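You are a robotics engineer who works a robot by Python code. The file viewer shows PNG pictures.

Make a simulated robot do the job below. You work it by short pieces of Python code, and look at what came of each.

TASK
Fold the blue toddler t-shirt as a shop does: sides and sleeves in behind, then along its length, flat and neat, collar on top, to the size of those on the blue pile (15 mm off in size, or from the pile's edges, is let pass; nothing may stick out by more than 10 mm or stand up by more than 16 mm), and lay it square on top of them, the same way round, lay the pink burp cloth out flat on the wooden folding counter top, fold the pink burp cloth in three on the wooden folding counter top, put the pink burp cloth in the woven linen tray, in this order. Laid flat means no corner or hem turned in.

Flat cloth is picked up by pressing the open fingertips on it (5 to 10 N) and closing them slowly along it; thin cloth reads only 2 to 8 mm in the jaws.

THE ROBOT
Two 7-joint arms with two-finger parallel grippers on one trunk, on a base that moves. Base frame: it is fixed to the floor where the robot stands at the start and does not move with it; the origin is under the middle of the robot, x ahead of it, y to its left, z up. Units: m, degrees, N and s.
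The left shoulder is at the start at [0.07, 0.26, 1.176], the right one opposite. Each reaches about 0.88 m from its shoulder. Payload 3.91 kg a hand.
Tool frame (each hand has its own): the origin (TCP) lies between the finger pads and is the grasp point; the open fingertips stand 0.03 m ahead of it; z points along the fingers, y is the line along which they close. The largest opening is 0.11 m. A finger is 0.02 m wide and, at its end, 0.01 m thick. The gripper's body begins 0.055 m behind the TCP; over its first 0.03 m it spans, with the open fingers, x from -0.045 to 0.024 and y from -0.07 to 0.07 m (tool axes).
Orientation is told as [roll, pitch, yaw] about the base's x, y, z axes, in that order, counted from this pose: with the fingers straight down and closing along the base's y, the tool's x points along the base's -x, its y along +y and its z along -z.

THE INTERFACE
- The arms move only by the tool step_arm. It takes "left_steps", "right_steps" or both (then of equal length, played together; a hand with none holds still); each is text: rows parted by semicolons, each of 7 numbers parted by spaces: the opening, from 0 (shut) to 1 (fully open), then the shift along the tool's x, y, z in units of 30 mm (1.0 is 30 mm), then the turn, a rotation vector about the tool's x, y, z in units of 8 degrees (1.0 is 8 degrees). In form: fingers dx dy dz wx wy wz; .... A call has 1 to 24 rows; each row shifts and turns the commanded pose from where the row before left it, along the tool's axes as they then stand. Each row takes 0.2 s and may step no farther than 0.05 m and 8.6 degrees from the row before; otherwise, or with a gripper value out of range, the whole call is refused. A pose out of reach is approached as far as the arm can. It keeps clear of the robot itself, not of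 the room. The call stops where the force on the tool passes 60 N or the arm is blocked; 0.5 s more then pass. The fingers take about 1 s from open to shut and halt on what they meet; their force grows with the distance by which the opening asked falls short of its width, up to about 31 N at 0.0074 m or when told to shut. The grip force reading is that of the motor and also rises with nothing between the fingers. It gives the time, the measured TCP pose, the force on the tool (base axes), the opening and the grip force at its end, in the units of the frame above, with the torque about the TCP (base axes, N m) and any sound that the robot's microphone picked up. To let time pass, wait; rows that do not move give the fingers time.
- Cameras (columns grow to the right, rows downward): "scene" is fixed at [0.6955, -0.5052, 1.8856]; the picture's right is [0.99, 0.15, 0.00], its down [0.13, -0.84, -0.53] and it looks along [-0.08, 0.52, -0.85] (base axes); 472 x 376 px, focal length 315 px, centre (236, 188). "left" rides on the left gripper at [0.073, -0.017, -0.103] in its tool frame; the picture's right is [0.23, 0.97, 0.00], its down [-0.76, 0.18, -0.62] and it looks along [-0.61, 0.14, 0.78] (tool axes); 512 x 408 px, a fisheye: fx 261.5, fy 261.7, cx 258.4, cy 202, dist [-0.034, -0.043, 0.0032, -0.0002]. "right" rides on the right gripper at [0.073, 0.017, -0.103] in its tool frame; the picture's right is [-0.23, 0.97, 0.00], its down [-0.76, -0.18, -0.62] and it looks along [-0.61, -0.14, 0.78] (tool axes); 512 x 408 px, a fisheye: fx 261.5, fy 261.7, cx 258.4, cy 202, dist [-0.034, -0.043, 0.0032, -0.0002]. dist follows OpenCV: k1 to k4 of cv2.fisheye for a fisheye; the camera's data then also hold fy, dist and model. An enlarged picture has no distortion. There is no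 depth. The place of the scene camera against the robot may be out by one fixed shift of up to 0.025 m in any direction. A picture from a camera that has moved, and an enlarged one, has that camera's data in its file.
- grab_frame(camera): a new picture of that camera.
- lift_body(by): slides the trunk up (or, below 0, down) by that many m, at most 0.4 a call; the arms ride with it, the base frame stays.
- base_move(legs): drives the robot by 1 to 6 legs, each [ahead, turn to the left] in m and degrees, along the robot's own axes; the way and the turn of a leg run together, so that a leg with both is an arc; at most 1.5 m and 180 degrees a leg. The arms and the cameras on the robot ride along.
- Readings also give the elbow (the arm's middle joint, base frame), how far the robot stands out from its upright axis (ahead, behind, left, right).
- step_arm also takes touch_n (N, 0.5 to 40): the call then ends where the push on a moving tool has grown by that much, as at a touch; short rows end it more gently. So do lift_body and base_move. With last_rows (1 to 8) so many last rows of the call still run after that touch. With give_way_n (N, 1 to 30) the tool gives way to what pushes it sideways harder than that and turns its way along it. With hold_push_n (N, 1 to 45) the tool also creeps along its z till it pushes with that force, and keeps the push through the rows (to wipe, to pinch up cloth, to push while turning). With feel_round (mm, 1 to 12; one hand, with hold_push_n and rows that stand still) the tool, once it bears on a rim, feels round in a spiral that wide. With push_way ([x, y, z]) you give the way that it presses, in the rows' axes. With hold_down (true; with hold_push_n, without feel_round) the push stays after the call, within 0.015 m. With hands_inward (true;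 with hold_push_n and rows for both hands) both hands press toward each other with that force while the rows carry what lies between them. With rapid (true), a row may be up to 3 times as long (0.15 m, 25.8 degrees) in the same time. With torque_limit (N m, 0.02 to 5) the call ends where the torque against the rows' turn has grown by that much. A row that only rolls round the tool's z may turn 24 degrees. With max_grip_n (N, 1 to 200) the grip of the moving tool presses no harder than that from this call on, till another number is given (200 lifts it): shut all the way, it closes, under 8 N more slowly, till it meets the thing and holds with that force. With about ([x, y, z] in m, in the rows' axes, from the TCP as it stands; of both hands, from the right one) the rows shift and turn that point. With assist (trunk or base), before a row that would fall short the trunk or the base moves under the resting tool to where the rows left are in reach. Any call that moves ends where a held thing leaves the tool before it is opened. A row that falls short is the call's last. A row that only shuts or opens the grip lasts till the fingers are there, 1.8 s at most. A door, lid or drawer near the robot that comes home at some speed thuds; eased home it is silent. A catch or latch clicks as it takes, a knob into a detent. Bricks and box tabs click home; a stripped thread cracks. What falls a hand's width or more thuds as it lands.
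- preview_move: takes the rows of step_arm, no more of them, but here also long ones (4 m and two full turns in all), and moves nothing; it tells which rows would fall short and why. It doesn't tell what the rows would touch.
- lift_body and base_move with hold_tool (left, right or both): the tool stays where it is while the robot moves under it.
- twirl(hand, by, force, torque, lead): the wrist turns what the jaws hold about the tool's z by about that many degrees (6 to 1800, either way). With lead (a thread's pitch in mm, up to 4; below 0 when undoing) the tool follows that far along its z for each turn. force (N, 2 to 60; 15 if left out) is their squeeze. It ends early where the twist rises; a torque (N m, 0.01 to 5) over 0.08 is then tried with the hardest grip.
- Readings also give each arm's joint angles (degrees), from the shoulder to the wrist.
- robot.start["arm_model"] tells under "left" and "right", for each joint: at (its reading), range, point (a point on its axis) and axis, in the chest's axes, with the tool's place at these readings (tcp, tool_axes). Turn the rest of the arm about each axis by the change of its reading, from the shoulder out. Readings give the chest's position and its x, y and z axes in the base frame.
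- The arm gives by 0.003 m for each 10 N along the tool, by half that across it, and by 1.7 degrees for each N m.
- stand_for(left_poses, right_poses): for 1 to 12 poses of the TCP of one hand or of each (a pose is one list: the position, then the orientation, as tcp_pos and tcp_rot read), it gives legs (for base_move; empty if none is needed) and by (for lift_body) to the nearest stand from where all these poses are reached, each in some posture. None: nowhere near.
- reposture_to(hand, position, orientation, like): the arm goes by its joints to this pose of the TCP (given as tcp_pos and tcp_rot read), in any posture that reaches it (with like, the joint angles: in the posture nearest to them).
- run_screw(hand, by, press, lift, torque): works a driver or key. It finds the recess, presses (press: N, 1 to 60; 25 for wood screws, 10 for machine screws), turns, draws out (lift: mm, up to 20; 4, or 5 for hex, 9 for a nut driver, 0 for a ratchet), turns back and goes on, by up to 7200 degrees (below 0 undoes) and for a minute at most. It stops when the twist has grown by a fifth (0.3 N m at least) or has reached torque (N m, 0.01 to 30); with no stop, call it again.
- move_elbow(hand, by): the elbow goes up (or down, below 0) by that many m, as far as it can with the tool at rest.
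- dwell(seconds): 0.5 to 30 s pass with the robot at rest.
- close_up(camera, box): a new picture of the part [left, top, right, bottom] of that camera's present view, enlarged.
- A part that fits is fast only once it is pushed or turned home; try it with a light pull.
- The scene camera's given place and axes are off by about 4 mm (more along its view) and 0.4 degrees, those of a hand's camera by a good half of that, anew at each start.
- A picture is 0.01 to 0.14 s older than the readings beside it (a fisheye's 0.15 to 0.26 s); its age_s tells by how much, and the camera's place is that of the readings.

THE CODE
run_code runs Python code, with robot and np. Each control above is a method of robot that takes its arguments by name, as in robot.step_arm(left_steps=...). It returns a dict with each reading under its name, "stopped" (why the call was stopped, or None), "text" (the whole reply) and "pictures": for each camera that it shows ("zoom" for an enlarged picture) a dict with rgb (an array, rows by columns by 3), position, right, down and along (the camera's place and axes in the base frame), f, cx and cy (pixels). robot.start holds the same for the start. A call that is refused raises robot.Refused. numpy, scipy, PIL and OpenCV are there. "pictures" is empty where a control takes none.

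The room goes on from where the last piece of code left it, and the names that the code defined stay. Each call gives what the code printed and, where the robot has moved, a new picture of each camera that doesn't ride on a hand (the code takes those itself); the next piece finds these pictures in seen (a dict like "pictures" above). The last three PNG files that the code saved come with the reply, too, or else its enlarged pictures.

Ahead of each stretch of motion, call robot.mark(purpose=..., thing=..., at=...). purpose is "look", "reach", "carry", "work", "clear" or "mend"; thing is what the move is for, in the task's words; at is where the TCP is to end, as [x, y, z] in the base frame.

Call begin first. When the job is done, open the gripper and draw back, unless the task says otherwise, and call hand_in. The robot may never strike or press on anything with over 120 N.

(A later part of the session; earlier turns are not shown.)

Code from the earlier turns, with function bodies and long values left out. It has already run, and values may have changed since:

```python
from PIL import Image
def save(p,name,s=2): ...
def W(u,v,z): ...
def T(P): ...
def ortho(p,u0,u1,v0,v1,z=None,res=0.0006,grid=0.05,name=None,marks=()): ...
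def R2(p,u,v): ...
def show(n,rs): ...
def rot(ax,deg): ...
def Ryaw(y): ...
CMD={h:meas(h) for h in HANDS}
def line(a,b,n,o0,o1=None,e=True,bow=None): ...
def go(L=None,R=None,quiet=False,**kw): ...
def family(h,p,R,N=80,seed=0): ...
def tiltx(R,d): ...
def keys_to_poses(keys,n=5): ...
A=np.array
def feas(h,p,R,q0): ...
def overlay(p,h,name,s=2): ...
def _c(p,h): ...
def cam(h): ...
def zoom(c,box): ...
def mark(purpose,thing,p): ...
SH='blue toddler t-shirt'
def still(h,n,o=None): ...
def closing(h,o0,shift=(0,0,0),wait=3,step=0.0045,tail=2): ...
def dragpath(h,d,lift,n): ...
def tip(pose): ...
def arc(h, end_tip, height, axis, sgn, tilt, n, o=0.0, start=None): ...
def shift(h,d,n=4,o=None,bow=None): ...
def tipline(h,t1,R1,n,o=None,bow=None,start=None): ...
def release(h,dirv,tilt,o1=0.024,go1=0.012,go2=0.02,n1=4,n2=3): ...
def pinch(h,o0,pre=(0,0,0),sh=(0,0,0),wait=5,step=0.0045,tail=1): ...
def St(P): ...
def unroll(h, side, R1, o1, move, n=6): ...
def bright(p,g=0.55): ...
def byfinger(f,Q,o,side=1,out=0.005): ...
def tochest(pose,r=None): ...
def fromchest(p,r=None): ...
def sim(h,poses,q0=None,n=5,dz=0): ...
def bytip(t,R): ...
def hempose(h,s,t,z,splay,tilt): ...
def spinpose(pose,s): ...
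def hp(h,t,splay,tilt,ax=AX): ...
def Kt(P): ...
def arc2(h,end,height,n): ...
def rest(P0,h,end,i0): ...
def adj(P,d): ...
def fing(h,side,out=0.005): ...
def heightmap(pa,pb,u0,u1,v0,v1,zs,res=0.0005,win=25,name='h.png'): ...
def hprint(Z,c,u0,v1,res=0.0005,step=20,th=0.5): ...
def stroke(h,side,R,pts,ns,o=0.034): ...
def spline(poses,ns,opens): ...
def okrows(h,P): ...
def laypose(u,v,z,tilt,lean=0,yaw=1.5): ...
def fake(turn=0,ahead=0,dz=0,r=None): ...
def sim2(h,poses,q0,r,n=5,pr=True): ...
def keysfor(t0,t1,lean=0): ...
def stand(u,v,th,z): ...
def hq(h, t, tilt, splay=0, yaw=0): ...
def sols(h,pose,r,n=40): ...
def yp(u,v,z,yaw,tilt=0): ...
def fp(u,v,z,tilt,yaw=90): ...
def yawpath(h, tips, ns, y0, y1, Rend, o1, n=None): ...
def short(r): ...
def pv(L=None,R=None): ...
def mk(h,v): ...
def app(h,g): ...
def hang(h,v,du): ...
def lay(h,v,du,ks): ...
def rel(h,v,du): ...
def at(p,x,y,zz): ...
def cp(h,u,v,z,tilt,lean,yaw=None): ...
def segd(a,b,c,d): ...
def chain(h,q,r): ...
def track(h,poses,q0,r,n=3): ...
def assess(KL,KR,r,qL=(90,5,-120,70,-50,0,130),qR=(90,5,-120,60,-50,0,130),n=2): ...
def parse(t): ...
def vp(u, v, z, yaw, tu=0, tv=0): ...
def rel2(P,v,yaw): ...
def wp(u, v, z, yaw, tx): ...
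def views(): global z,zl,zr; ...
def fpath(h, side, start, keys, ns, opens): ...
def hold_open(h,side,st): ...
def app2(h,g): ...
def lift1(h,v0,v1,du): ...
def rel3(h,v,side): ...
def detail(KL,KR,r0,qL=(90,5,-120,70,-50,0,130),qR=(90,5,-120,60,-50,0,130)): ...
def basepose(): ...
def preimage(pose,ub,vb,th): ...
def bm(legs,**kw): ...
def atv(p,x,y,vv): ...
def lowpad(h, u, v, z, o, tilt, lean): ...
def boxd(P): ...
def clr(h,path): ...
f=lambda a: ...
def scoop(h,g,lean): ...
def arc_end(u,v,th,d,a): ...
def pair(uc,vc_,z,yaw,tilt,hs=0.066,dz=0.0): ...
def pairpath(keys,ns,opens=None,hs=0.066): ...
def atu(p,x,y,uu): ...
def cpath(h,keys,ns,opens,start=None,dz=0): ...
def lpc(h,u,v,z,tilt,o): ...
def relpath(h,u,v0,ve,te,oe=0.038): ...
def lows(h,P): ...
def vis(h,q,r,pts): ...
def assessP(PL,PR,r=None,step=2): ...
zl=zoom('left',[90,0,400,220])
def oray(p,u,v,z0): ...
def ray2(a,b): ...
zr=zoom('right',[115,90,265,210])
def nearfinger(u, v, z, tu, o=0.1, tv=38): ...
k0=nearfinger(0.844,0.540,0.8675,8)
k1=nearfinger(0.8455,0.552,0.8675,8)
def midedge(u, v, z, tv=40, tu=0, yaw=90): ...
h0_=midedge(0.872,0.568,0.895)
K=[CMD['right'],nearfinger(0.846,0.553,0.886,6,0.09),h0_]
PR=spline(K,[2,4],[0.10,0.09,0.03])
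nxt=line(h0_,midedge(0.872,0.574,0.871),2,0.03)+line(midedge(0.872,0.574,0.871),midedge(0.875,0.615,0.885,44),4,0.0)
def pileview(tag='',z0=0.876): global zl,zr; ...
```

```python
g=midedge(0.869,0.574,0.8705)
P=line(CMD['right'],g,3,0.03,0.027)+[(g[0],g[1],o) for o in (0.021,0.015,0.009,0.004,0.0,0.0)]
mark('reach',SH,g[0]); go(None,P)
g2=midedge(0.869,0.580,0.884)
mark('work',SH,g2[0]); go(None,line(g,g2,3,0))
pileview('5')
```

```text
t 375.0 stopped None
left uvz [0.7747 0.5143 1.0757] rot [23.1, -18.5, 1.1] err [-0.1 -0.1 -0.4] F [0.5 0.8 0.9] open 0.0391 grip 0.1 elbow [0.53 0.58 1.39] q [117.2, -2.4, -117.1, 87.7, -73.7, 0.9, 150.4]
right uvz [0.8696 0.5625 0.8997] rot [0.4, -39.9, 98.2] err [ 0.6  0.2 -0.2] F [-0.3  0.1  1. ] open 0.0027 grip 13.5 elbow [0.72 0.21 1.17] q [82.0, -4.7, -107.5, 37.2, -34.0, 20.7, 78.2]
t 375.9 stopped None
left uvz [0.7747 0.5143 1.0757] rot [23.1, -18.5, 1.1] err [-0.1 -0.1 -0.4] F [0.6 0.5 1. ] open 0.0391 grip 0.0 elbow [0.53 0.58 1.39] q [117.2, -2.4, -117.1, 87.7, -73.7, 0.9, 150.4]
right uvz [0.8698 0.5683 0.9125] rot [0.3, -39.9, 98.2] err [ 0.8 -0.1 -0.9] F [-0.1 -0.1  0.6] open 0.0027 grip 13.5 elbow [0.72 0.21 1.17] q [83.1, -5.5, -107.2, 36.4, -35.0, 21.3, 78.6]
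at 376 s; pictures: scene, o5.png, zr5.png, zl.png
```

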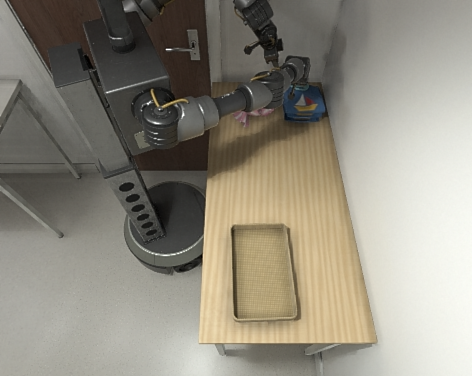

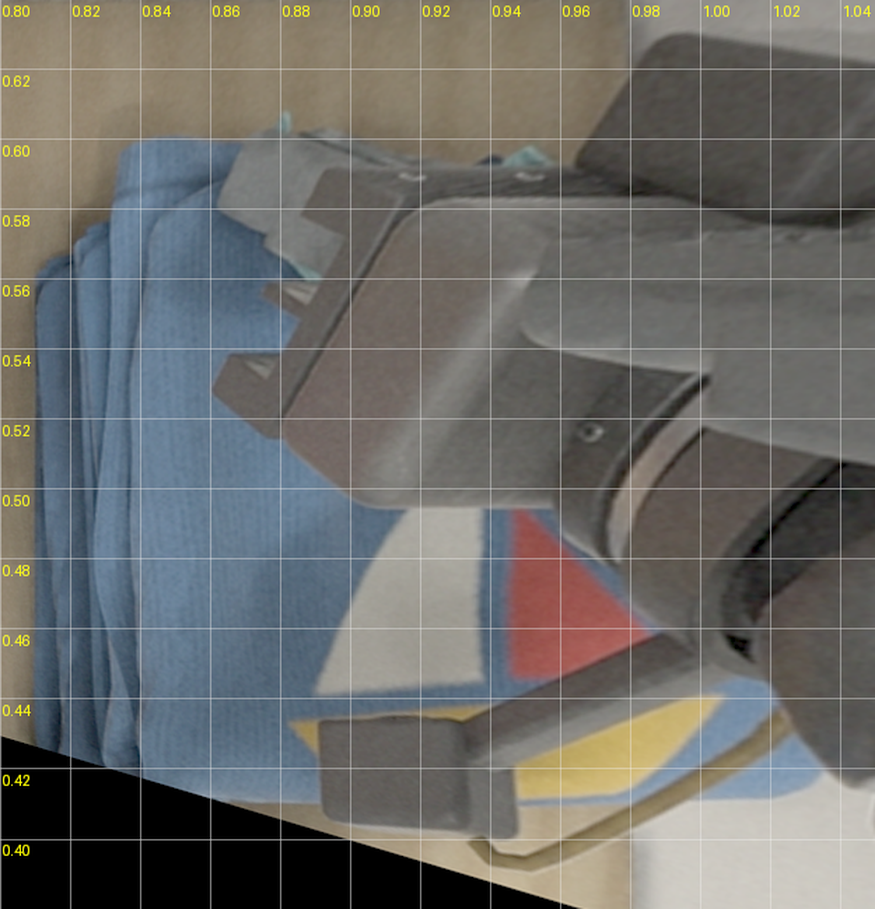

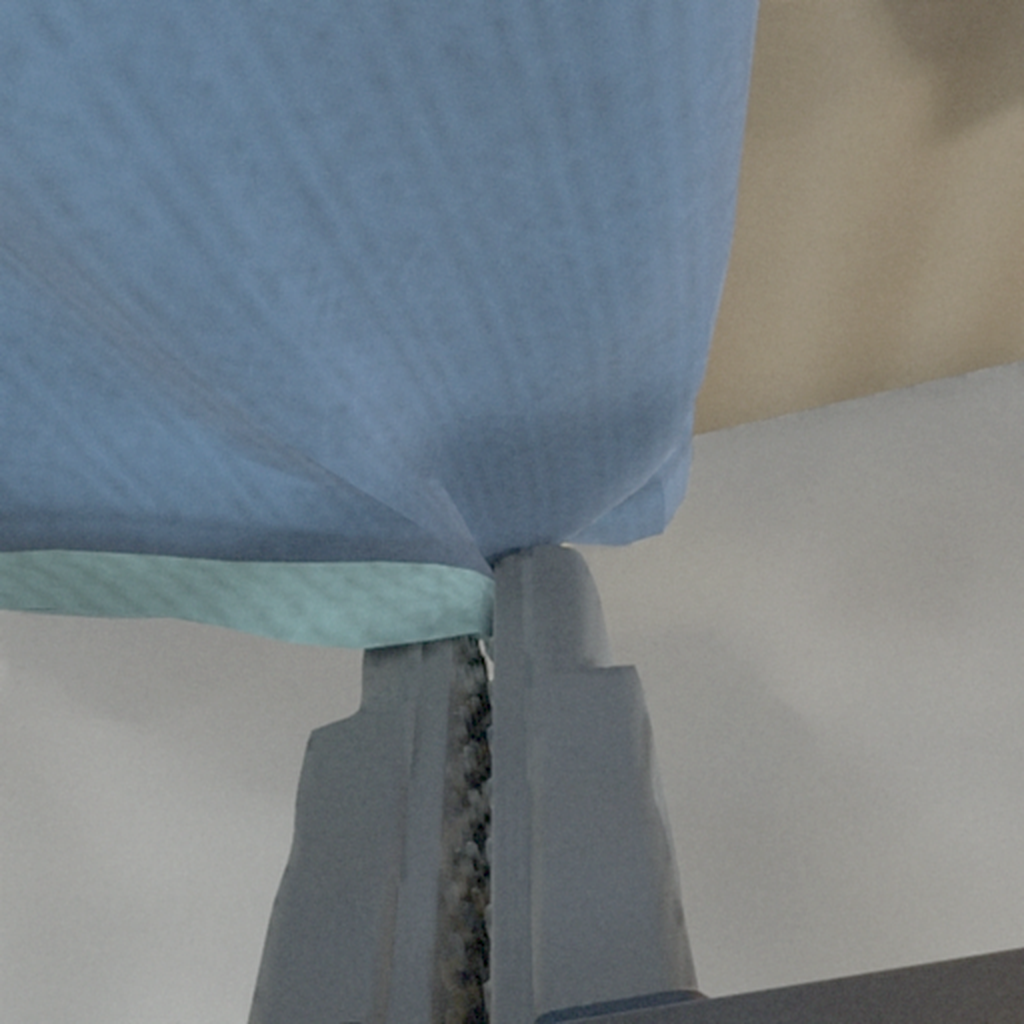

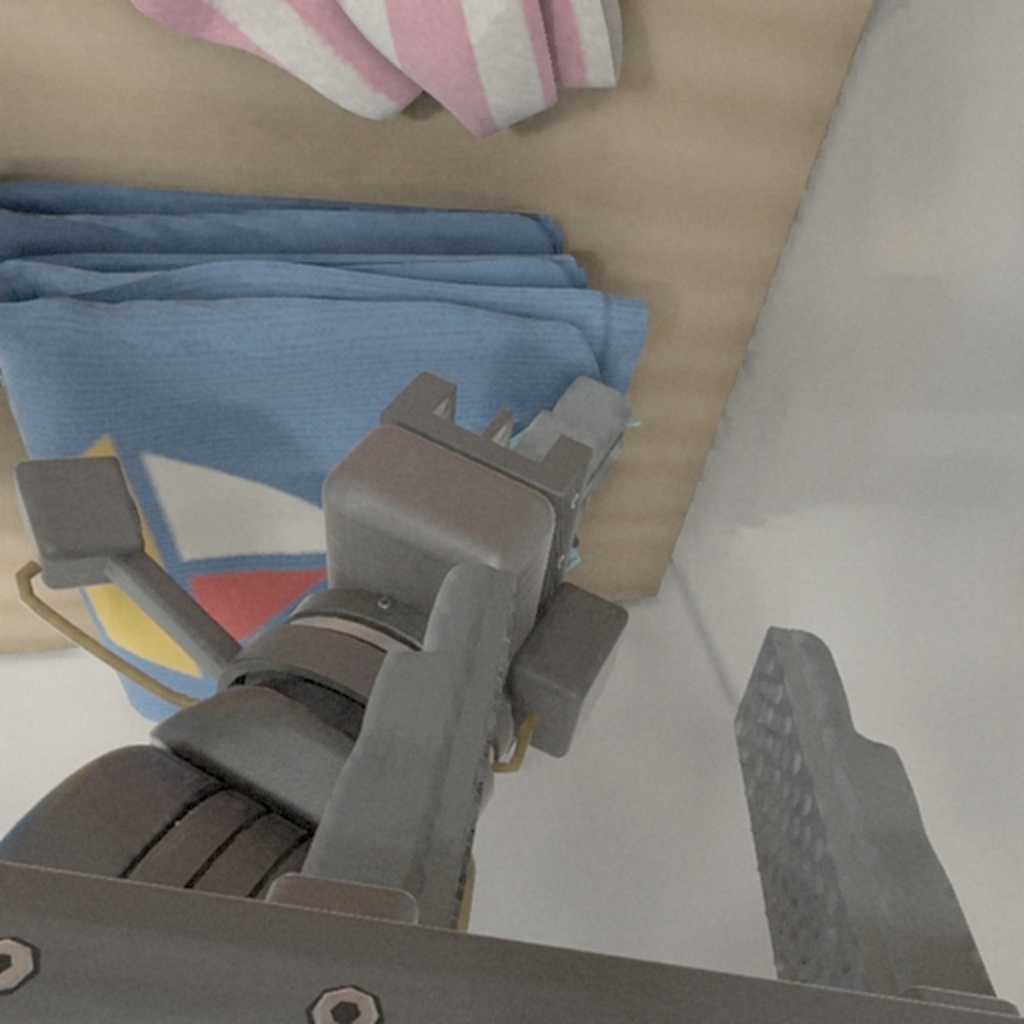

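```python
g3=midedge(0.866,0.598,0.884,42)
P=line(g2,g3,5,0); print(pv(None,P))
mark('work',SH,g3[0]); go(None,P)
pileview('6')
zs=zoom('scene',[268,68,338,130]); save(bright(zs,0.6),'zs.png',2)
save(np.hstack([A(Image.open('o5.png')),A(Image.open('o6.png'))]),'o.png',1); save(bright(zl,0.55),'zl.png',2)
```

```text
OK
t 377.2 stopped None
left uvz [0.7746 0.5145 1.0757] rot [23.1, -18.5, 1.1] err [-0.1  0.1 -0.4] F [0.2 0.8 1.2] open 0.0391 grip 0.1 elbow [0.53 0.58 1.39] q [117.2, -2.4, -117.1, 87.7, -73.7, 0.9, 150.4]
right uvz [0.8661 0.5861 0.912 ] rot [0.0, -41.8, 98.4] err [ 0.1  0.8 -1. ] F [-0.2 -0.4  0.8] open 0.0027 grip 13.4 elbow [0.71 0.23 1.17] q [82.0, -8.5, -107.4, 31.5, -33.2, 22.9, 78.1]
at 377 s; pictures: scene, zs.png, o.png, zl.png
```

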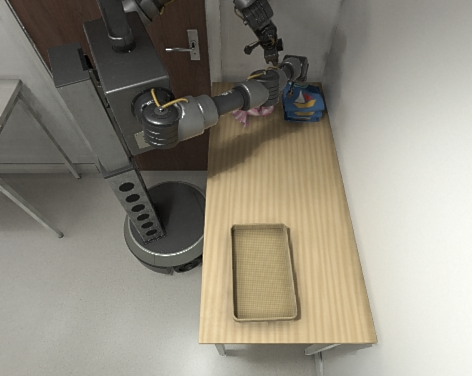

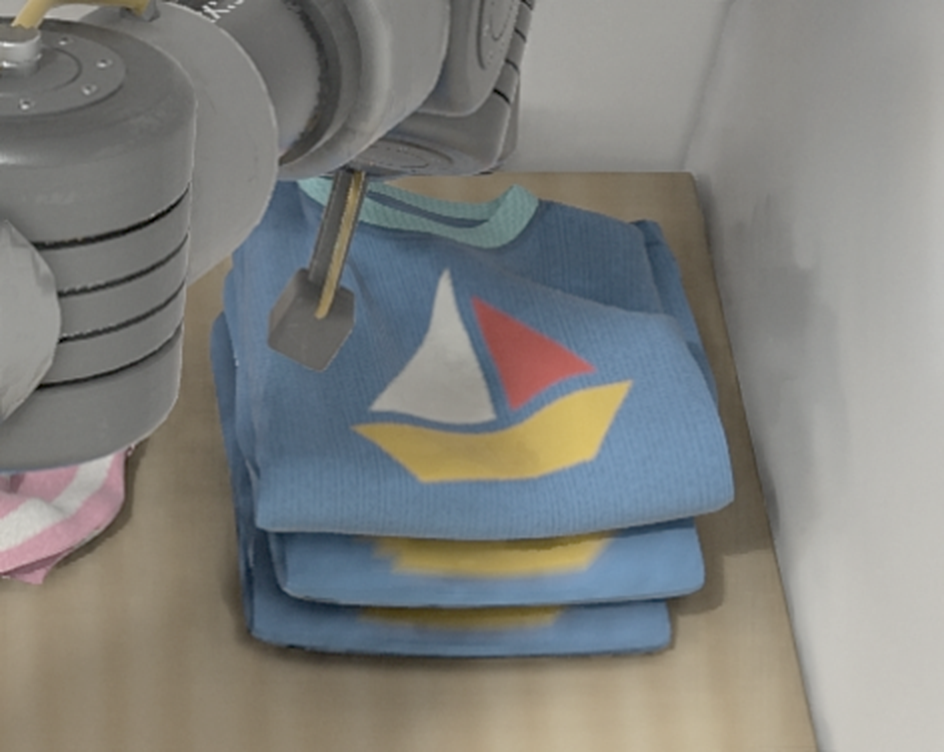

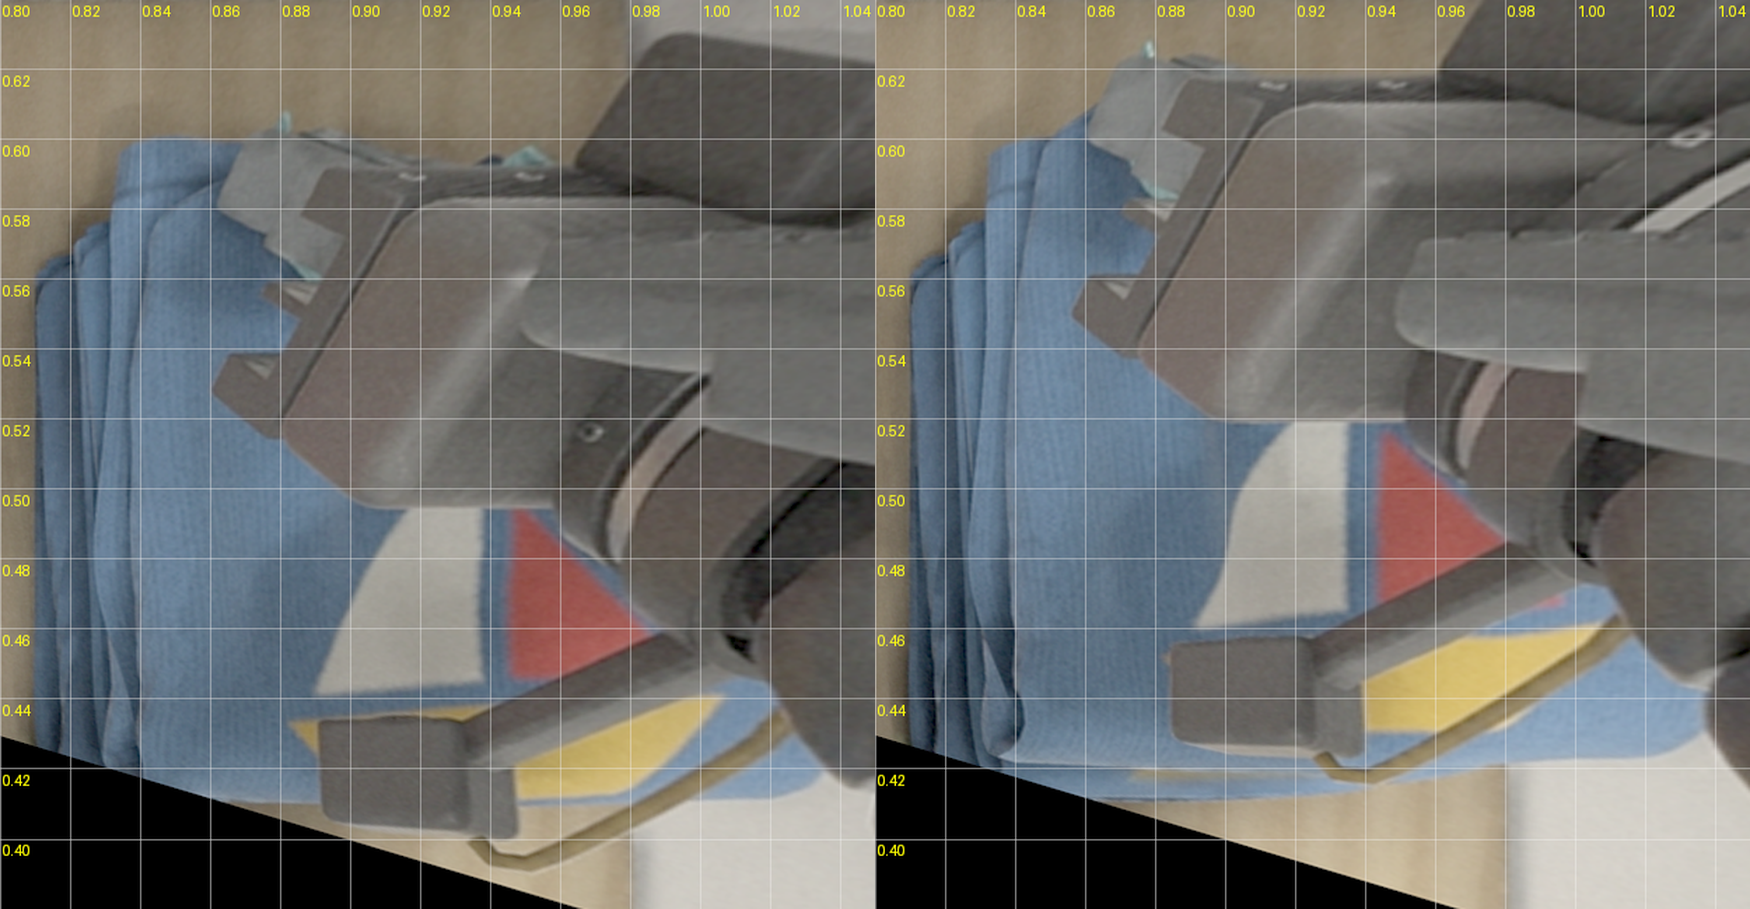

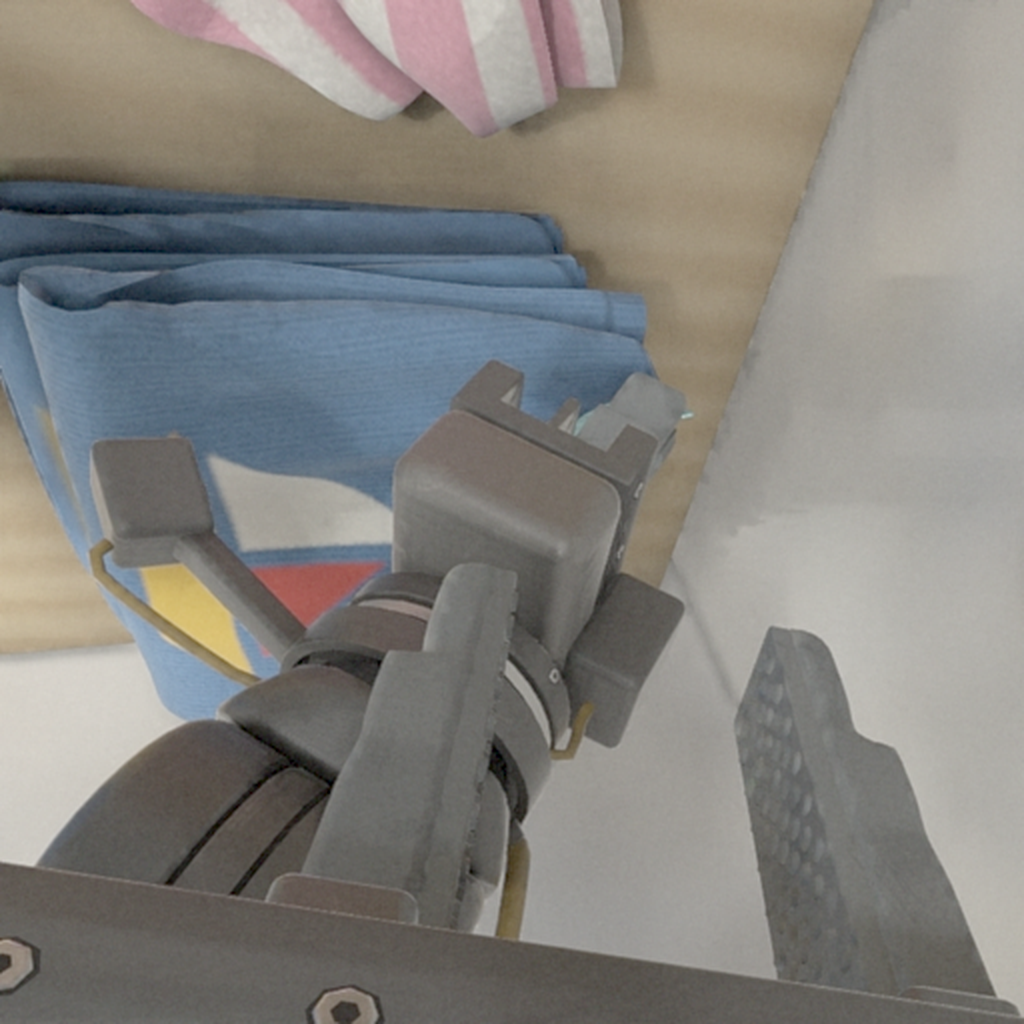

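```python
g4=midedge(0.865,0.601,0.876,42); g5=midedge(0.864,0.600,0.878,42); g6=midedge(0.866,0.596,0.915,42)
P=line(g3,g4,2,0)+line(g4,g5,2,0.006,0.028,e=False)+line(g5,g6,3,0.028,0.035)
K=[g6,cp('right',0.92,0.50,0.955,42,12,yaw=125),cp('right',0.99,0.385,0.945,44,27,yaw=180)]
P2=spline(K,[6,8],[0.035,0.045,0.055])
print(okrows('right',P+P2),pv(None,P+P2)); a,b=assessP(None,P+P2)
```

```text
(np.float64(0.0237), np.float64(7.03)) OK
{'eL': 0.0, 'eR': 0.0001, 'mL': 16.0, 'mR': 14.0, 'd': -0.016, 'wall': 0.03} end q [ 120.   -4. -123.   89.  -68.    4.  152.] [  93.   28. -115.   81.  -22.  -12.    2.] elbows [0.53 0.57 1.4 ] [0.79 0.01 1.23]
at 377 s; pictures: scene
```

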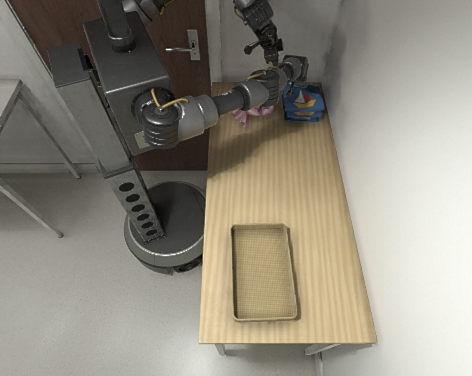

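```python
mark('clear',SH,g6[0]); go(None,P)
pileview('7')
zs=zoom('scene',[268,68,338,130]); save(bright(zs,0.6),'zs.png',2)
zr=zoom('right',[60,0,440,260]); save(bright(zr,0.55),'zr.png',2)
save(np.hstack([A(Image.open('o6.png')),A(Image.open('o7.png'))]),'o.png',1)
```

```text
t 379.3 stopped None
left uvz [0.7748 0.5143 1.0757] rot [23.1, -18.5, 1.1] err [ 0.  -0.1 -0.4] F [0.4 0.7 1.3] open 0.0391 grip 0.1 elbow [0.53 0.58 1.39] q [117.2, -2.3, -117.1, 87.7, -73.7, 0.9, 150.4]
right uvz [0.8665 0.5831 0.9434] rot [0.1, -41.8, 98.3] err [ 0.5 -0.2 -0.6] F [-0.4  0.2  0.6] open 0.0357 grip 0.1 elbow [0.72 0.22 1.19] q [85.1, -5.8, -104.3, 37.4, -36.4, 20.3, 78.8]
at 379 s; pictures: scene, zs.png, zr.png, o.png
```

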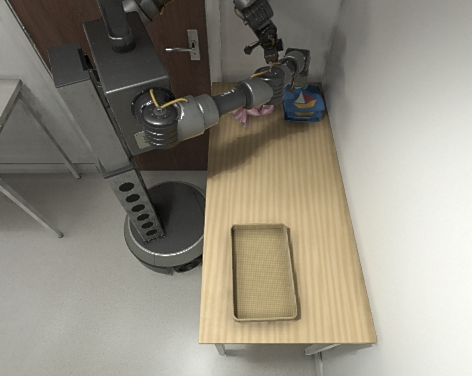

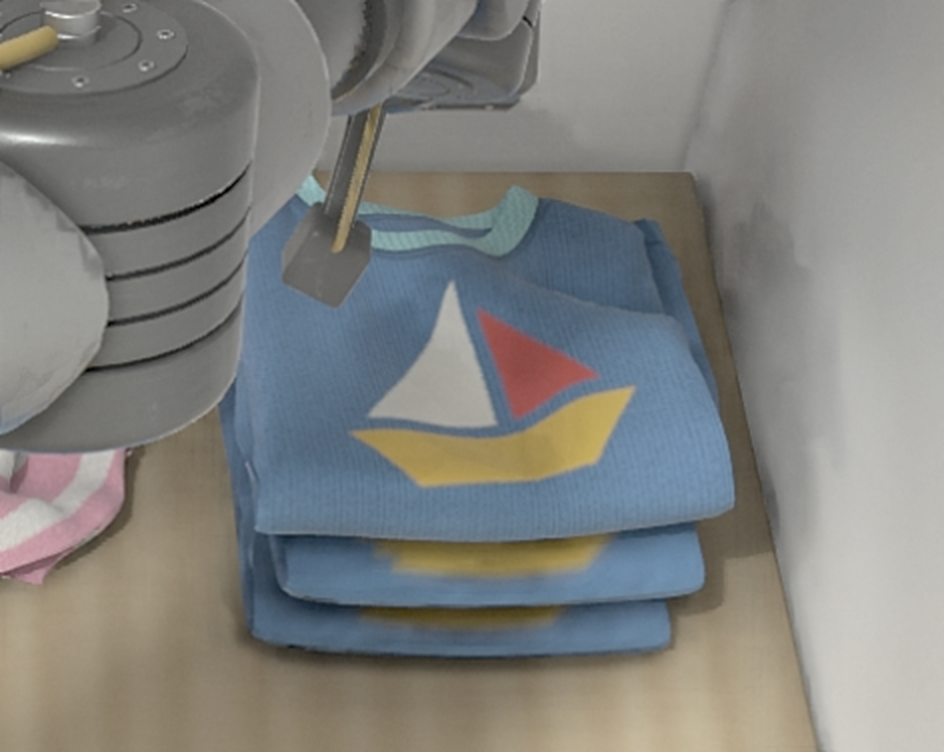

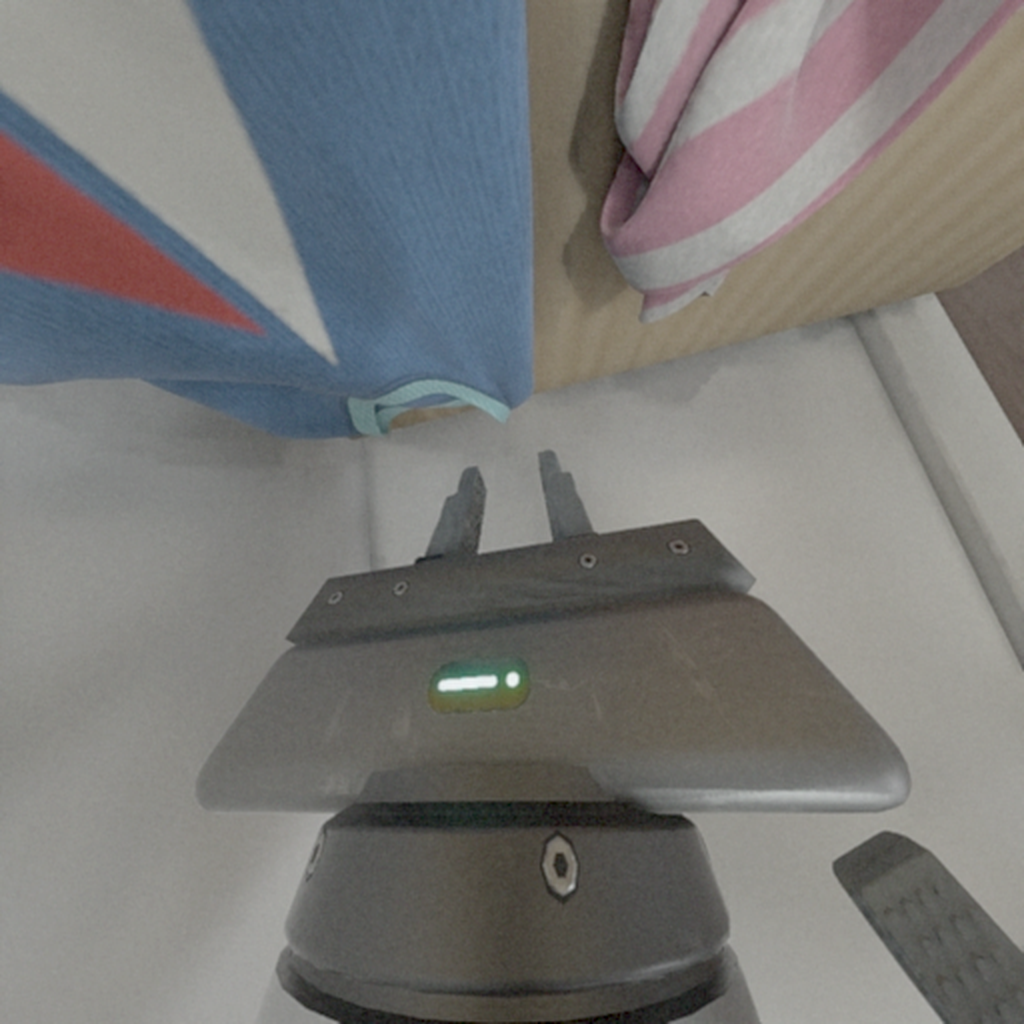

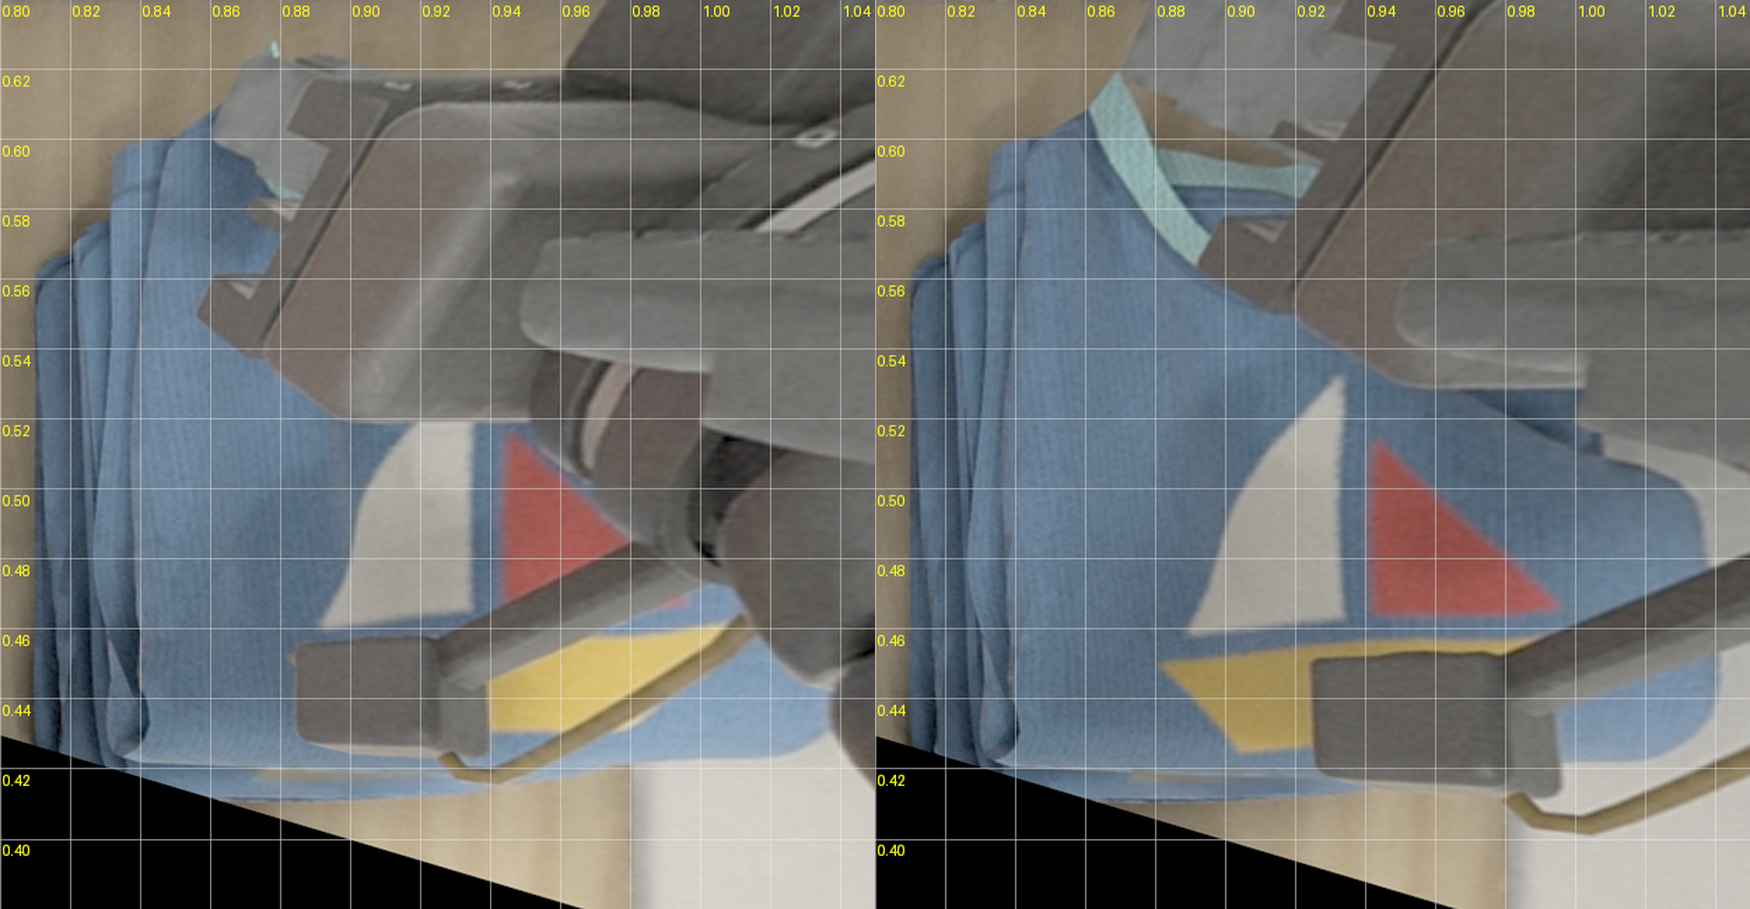

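```python
show('tipR',[R2(zs,515,185),R2(zr,385,433)]); show('outerR',[R2(zs,538,200),R2(zr,358,433)])
show('sail',[R2(zs,452,281),R2(zr,336,364)]); show('redtop',[R2(zs,478,308),R2(zr,266,333)])
for nm,(x,y) in dict(tip=(515,185),outer=(538,200),inner=(497,207),inner2=(490,232),sh=(635,224),hem=(657,220)).items():
    print(nm,[f(at(zs,x,y,zz)) for zz in (0.872,0.877,0.882)])
def medge(u,v,z,yaw,tx):
    R=Ryaw(yaw); Ra=tiltx(R,0); Ra=R@rot([0,1,0],tx)
    if T(Ra[:,2])[1]<0: Ra=R@rot([0,1,0],-tx)
    sx=-np.sign(Ra[2,0]); return (W(u,v,z)-0.03*Ra[:,2]-sx*0.01*Ra[:,0],Ra)
for yaw in (90,75,60):
    K=[CMD['right'],medge(0.953,0.578,0.905,yaw,42),medge(0.955,0.585,0.8705,yaw,42),medge(0.961,0.606,0.884,yaw,42)]
    P=spline(K,[5,3,4],[0.035,0.028,0.028,0.0]); print(yaw,pv(None,P),np.round(T(K[2][0]+K[2][1]@A([0.073,0.017,-0.103])),3)); a,b=assessP(None,P)
```

```text
tipR [0.956  0.6113 0.8683] [0.0016 0.0016]
outerR [0.9604 0.5902 0.8784] [0.0017 0.0017]
sail [0.9175 0.5307 0.8905] [0.0013 0.0013]
redtop [0.9246 0.5126 0.893 ] [0.0015 0.0015]
tip [[0.955, 0.609, 0.872], [0.953, 0.603, 0.877], [0.951, 0.597, 0.882]]
outer [[0.963, 0.6, 0.872], [0.961, 0.594, 0.877], [0.959, 0.588, 0.882]]
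inner [[0.946, 0.596, 0.872], [0.944, 0.59, 0.877], [0.943, 0.584, 0.882]]
inner2 [[0.942, 0.582, 0.872], [0.94, 0.576, 0.877], [0.938, 0.57, 0.882]]
sh [[0.999, 0.586, 0.872], [0.997, 0.581, 0.877], [0.995, 0.575, 0.882]]
hem [[1.008, 0.589, 0.872], [1.006, 0.583, 0.877], [1.004, 0.577, 0.882]]
90 right hand would fall short: row 3, 4, 5, 6, 7, 8, 9, 10, 11, 12 (row 3: the arm is stretched; short by 0.008 m and 0.0 degrees; n [0.938 0.449 0.927]
{'eL': 0.0, 'eR': 0.0513, 'mL': 16.0, 'mR': 2.0, 'd': -0.003, 'wall': 0.033} end q [ 121.   -4. -123.   89.  -68.    4.  153.] [  78.  -15. -142.    4.   -0.   51.  112.] elbows [0.53 0.57 1.4 ] [0.68 0.25 1.13]
75 right hand would fall short: row 6, 7, 8, 9, 10, 11, 12 (row 6: joint 3 at its end (1 is at the shoulder); short by 0.007 m and 0. [0.903 0.458 0.927]
{'eL': 0.0, 'eR': 0.0335, 'mL': 16.0, 'mR': 0.0, 'd': -0.003, 'wall': 0.027} end q [ 121.   -4. -123.   89.  -68.    4.  153.] [  84.  -13. -147.   22.   -0.   31.  129.] elbows [0.53 0.57 1.4 ] [0.7  0.24 1.16]
60 right hand would fall short: row 9, 10, 11 (row 9: joint 3 at its end (1 is at the shoulder); short by 0.006 m and 0.0 degrees; th [0.872 0.476 0.927]
{'eL': 0.0, 'eR': 0.0172, 'mL': 16.0, 'mR': 0.0, 'd': -0.033, 'wall': 0.042} end q [ 121.   -4. -123.   89.  -68.    4.  153.] [  76.  -21. -147.    2.  -14.   32.  131.] elbows [0.53 0.57 1.4 ] [0.65 0.28 1.12]
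at 379 s; pictures: scene
```

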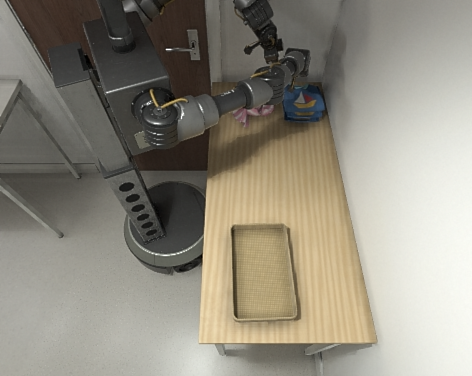

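```python
sp=18; tl=47
pre=lowpad('right',0.818,0.462,0.850,0.07,tl,sp)
K=[CMD['right'],vp(0.86,0.52,0.945,90,20,32),lowpad('right',0.815,0.465,0.885,0.07,tl-3,sp+2),pre]
PR=spline(K,[5,5,3],[0.035,0.05,0.07,0.07])
for eL in [None,(0.80,0.56,1.07,0,20,22),(0.81,0.55,1.09,0,20,18)]:
    PL=None if eL is None else (line(CMD['left'],vp(*eL),6,0.04)+[vp(*eL)+(0.04,)]*7)
    print(okrows('right',PR),pv(PL,PR)); a,b=assessP(PL,PR)
print(lows('right',PR)[-4:])
```

```text
(np.float64(0.0202), np.float64(5.94)) right hand would fall short: row 4, 5, 6, 7, 8, 9, 10, 11, 12, 13 (row 4: the arm would meet the other arm; short by 0.02 m and 4.
{'eL': 0.0, 'eR': 0.0, 'mL': 16.0, 'mR': 17.0, 'd': -0.044, 'wall': 0.058} end q [ 121.   -4. -123.   89.  -68.    4.  153.] [  86.    2. -111.   88.  -62.  -52.   98.] elbows [0.53 0.57 1.4 ] [0.75 0.17 1.19]
(np.float64(0.0202), np.float64(5.94)) right hand would fall short: row 4 (row 4: the arm would meet the other arm; short by 0.016 m and 4.0 degrees; another posture of 
{'eL': 0.0, 'eR': 0.0, 'mL': 16.0, 'mR': 17.0, 'd': -0.022, 'wall': 0.041} end q [ 121.   -1. -124.   85.  -67.    6.  146.] [  86.    2. -111.   88.  -62.  -52.   98.] elbows [0.52 0.58 1.41] [0.75 0.17 1.19]
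(np.float64(0.0202), np.float64(5.94)) right hand would fall short: row 4 (row 4: the arm would meet the other arm; short by 0.017 m and 4.0 degrees; another posture of 
{'eL': 0.0, 'eR': 0.0, 'mL': 16.0, 'mR': 17.0, 'd': -0.021, 'wall': 0.041} end q [ 122.   -1. -123.   81.  -66.   11.  143.] [  86.    2. -111.   88.  -62.  -52.   98.] elbows [0.51 0.58 1.42] [0.75 0.17 1.19]
[[0.74  0.413 0.912 0.81  0.456 0.876]
 [0.74  0.413 0.899 0.811 0.454 0.863]
 [0.74  0.413 0.884 0.812 0.453 0.85 ]
 [0.74  0.413 0.874 0.813 0.452 0.841]]
at 379 s; pictures: scene
```

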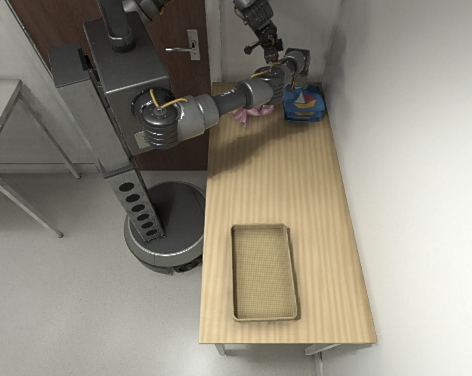

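```python
K=[CMD['right'],vp(0.862,0.50,0.935,90,6,38),vp(0.84,0.46,0.925,90,32,27),pre]
PR=spline(K,[5,5,5],[0.035,0.05,0.07,0.07])
for eL in [(0.80,0.555,1.075,0,20,22)]:
    PL=line(CMD['left'],vp(*eL),6,0.04)+[vp(*eL)+(0.04,)]*9
    print(okrows('right',PR),pv(PL,PR)); a,b=assessP(PL,PR)
print(lows('right',PR))
print(np.round([T(p+R@A([0.073,0.017,-0.103])) for p,R,o in PR],3)[::2])
```

```text
(np.float64(0.0259), np.float64(5.64)) OK
{'eL': 0.0, 'eR': 0.0, 'mL': 16.0, 'mR': 17.0, 'd': -0.003, 'wall': 0.046} end q [ 122.   -2. -124.   85.  -67.    7.  146.] [  86.    2. -111.   88.  -61.  -50.  100.] elbows [0.52 0.58 1.41] [0.75 0.17 1.19]
[[0.794 0.516 0.971 0.837 0.582 0.917]
 [0.792 0.495 0.974 0.835 0.56  0.92 ]
 [0.789 0.471 0.978 0.833 0.534 0.923]
 [0.786 0.448 0.98  0.83  0.511 0.925]
 [0.783 0.434 0.981 0.827 0.494 0.926]
 [0.775 0.428 0.976 0.824 0.484 0.922]
 [0.764 0.423 0.97  0.817 0.476 0.917]
 [0.751 0.42  0.963 0.808 0.469 0.912]
 [0.741 0.42  0.954 0.802 0.464 0.905]
 [0.736 0.423 0.945 0.802 0.462 0.899]
 [0.735 0.421 0.934 0.803 0.46  0.89 ]
 [0.736 0.419 0.918 0.805 0.458 0.877]
 [0.737 0.417 0.901 0.808 0.456 0.862]
 [0.739 0.415 0.885 0.81  0.455 0.849]
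 [0.74  0.413 0.874 0.813 0.452 0.841]]
[[0.846 0.447 0.975]
 [0.839 0.4   0.986]
 [0.831 0.362 0.993]
 [0.801 0.349 0.994]
 [0.767 0.345 0.989]
 [0.754 0.348 0.978]
 [0.754 0.35  0.953]
 [0.754 0.351 0.934]]
at 379 s; pictures: scene
```

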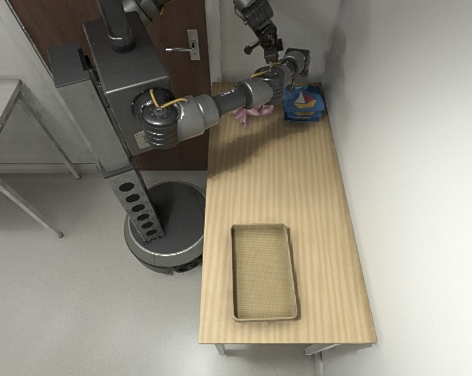

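```python
mark('reach',SH,pre[0]); go(PL,PR)
zl=zoom('left',[90,20,340,250]); ortho(zl,0.80,1.05,0.38,0.64,z=0.876,res=0.0004,grid=0.02,name='oa.png'); save(bright(A(Image.open('oa.png')),0.55),'o8.png',1.4)
zr=zoom('right',[140,60,380,260]); save(bright(zr,0.55),'zr.png',2)
zs=zoom('scene',[268,68,338,130]); save(bright(zs,0.6),'zs.png',2)
```

```text
t 382.7 stopped None
left uvz [0.789  0.5447 1.1003] rot [23.1, -18.5, 1.1] err [-0.8  0.3 -0.8] F [0.5 0.6 1.2] open 0.0391 grip 0.1 elbow [0.52 0.59 1.4 ] q [118.6, -0.1, -117.8, 83.2, -73.3, 3.2, 143.7]
right uvz [0.8213 0.4534 0.8944] rot [-48.2, -12.0, 111.7] err [ 0.3  0.7 -0.7] F [-0.  -0.3  0.6] open 0.0687 grip 0.1 elbow [0.73 0.19 1.21] q [89.8, -2.5, -120.1, 86.5, -59.1, -47.8, 104.8]
at 383 s; pictures: scene, o8.png, zr.png, zs.png
```

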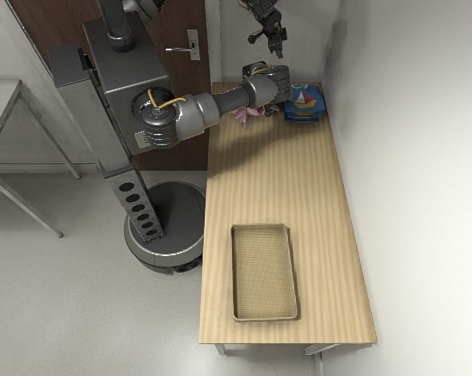

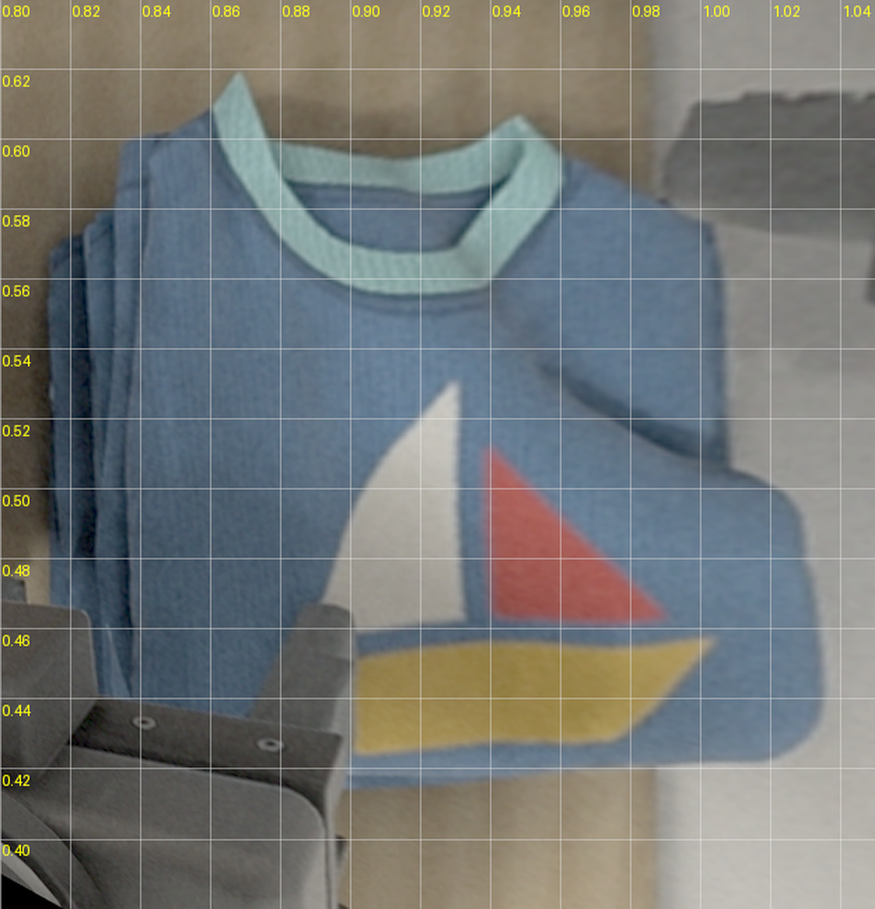

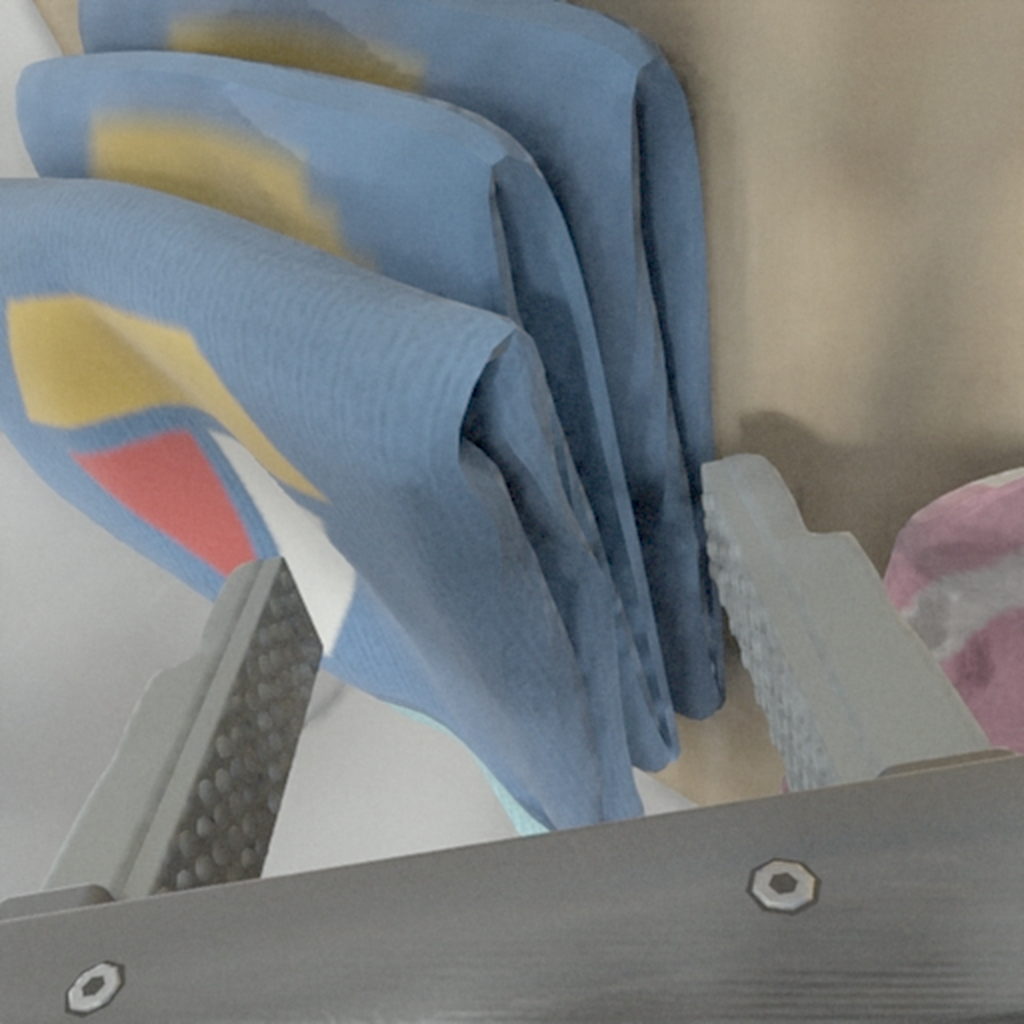

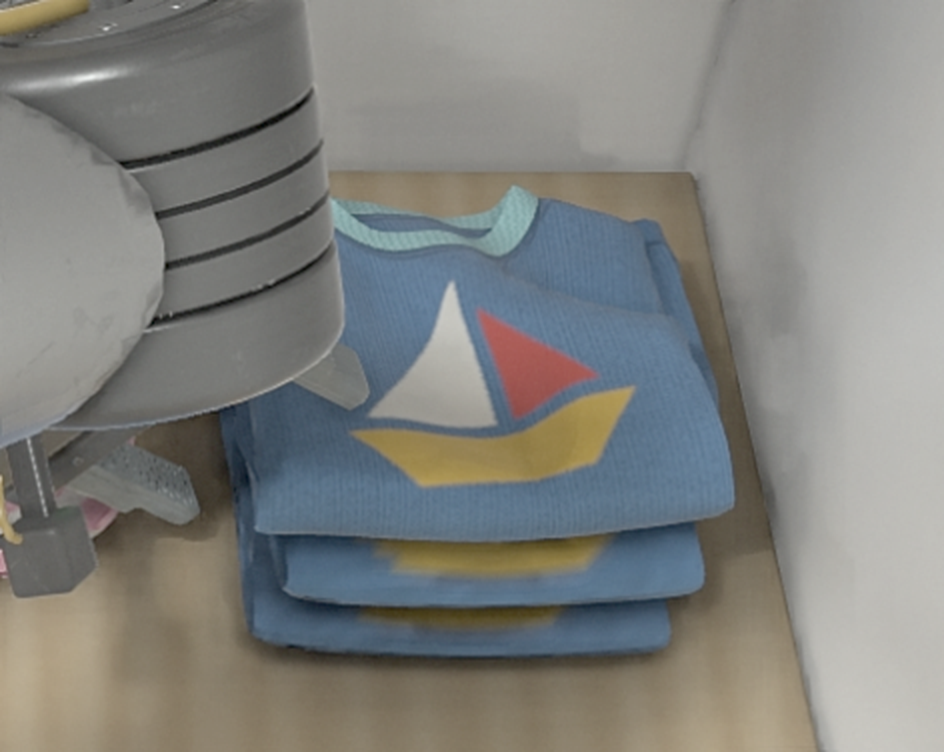

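```python
cl=T(A(zl['position'])); print(np.round(cl,3),np.round(T(A(zr['position'])),3))
def cross(pix,uo):
    # edge seen by the right camera (pixels) against the plane seen by the left camera (ortho u at z=.876)
    out=[]
    for x,y in pix:
        o,d=R2(zr,x,y); o=T(o); d=T(d)
        k=(uo-cl[0])/(0.876-cl[2]); t=(cl[0]+k*(o[2]-cl[2])-o[0])/(d[0]-k*d[2]); out.append(f(np.round(o+t*d,4)))
    return out
print('mine low',cross([(530,345),(560,440),(585,510),(608,570),(622,660)],0.829))
print('mine top',cross([(462,450),(495,475),(530,560),(570,660)],0.8375))
print('pile top-low',cross([(560,215),(595,340),(625,470),(650,600)],0.824))
print('pile low',cross([(700,190),(712,330),(715,480)],0.814))
```

```text
[0.684 0.5   1.158] [0.754 0.353 0.934]
mine low [[0.8354, 0.4252, 0.8636], [0.8371, 0.445, 0.8602], [0.8395, 0.4654, 0.8557], [0.8424, 0.4889, 0.8498], [0.8419, 0.5187, 0.851]]
mine top [[0.8357, 0.4315, 0.8792], [0.8395, 0.4433, 0.8724], [0.8413, 0.4669, 0.869], [0.8441, 0.5054, 0.8638]]
pile top-low [[0.8344, 0.4118, 0.855], [0.8373, 0.4345, 0.8491], [0.8401, 0.4661, 0.8435], [0.8426, 0.5104, 0.8384]]
pile low [[0.841, 0.4293, 0.8175], [0.8438, 0.459, 0.8114], [0.8435, 0.4964, 0.8119]]
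at 383 s; pictures: none, as the robot has not moved
```

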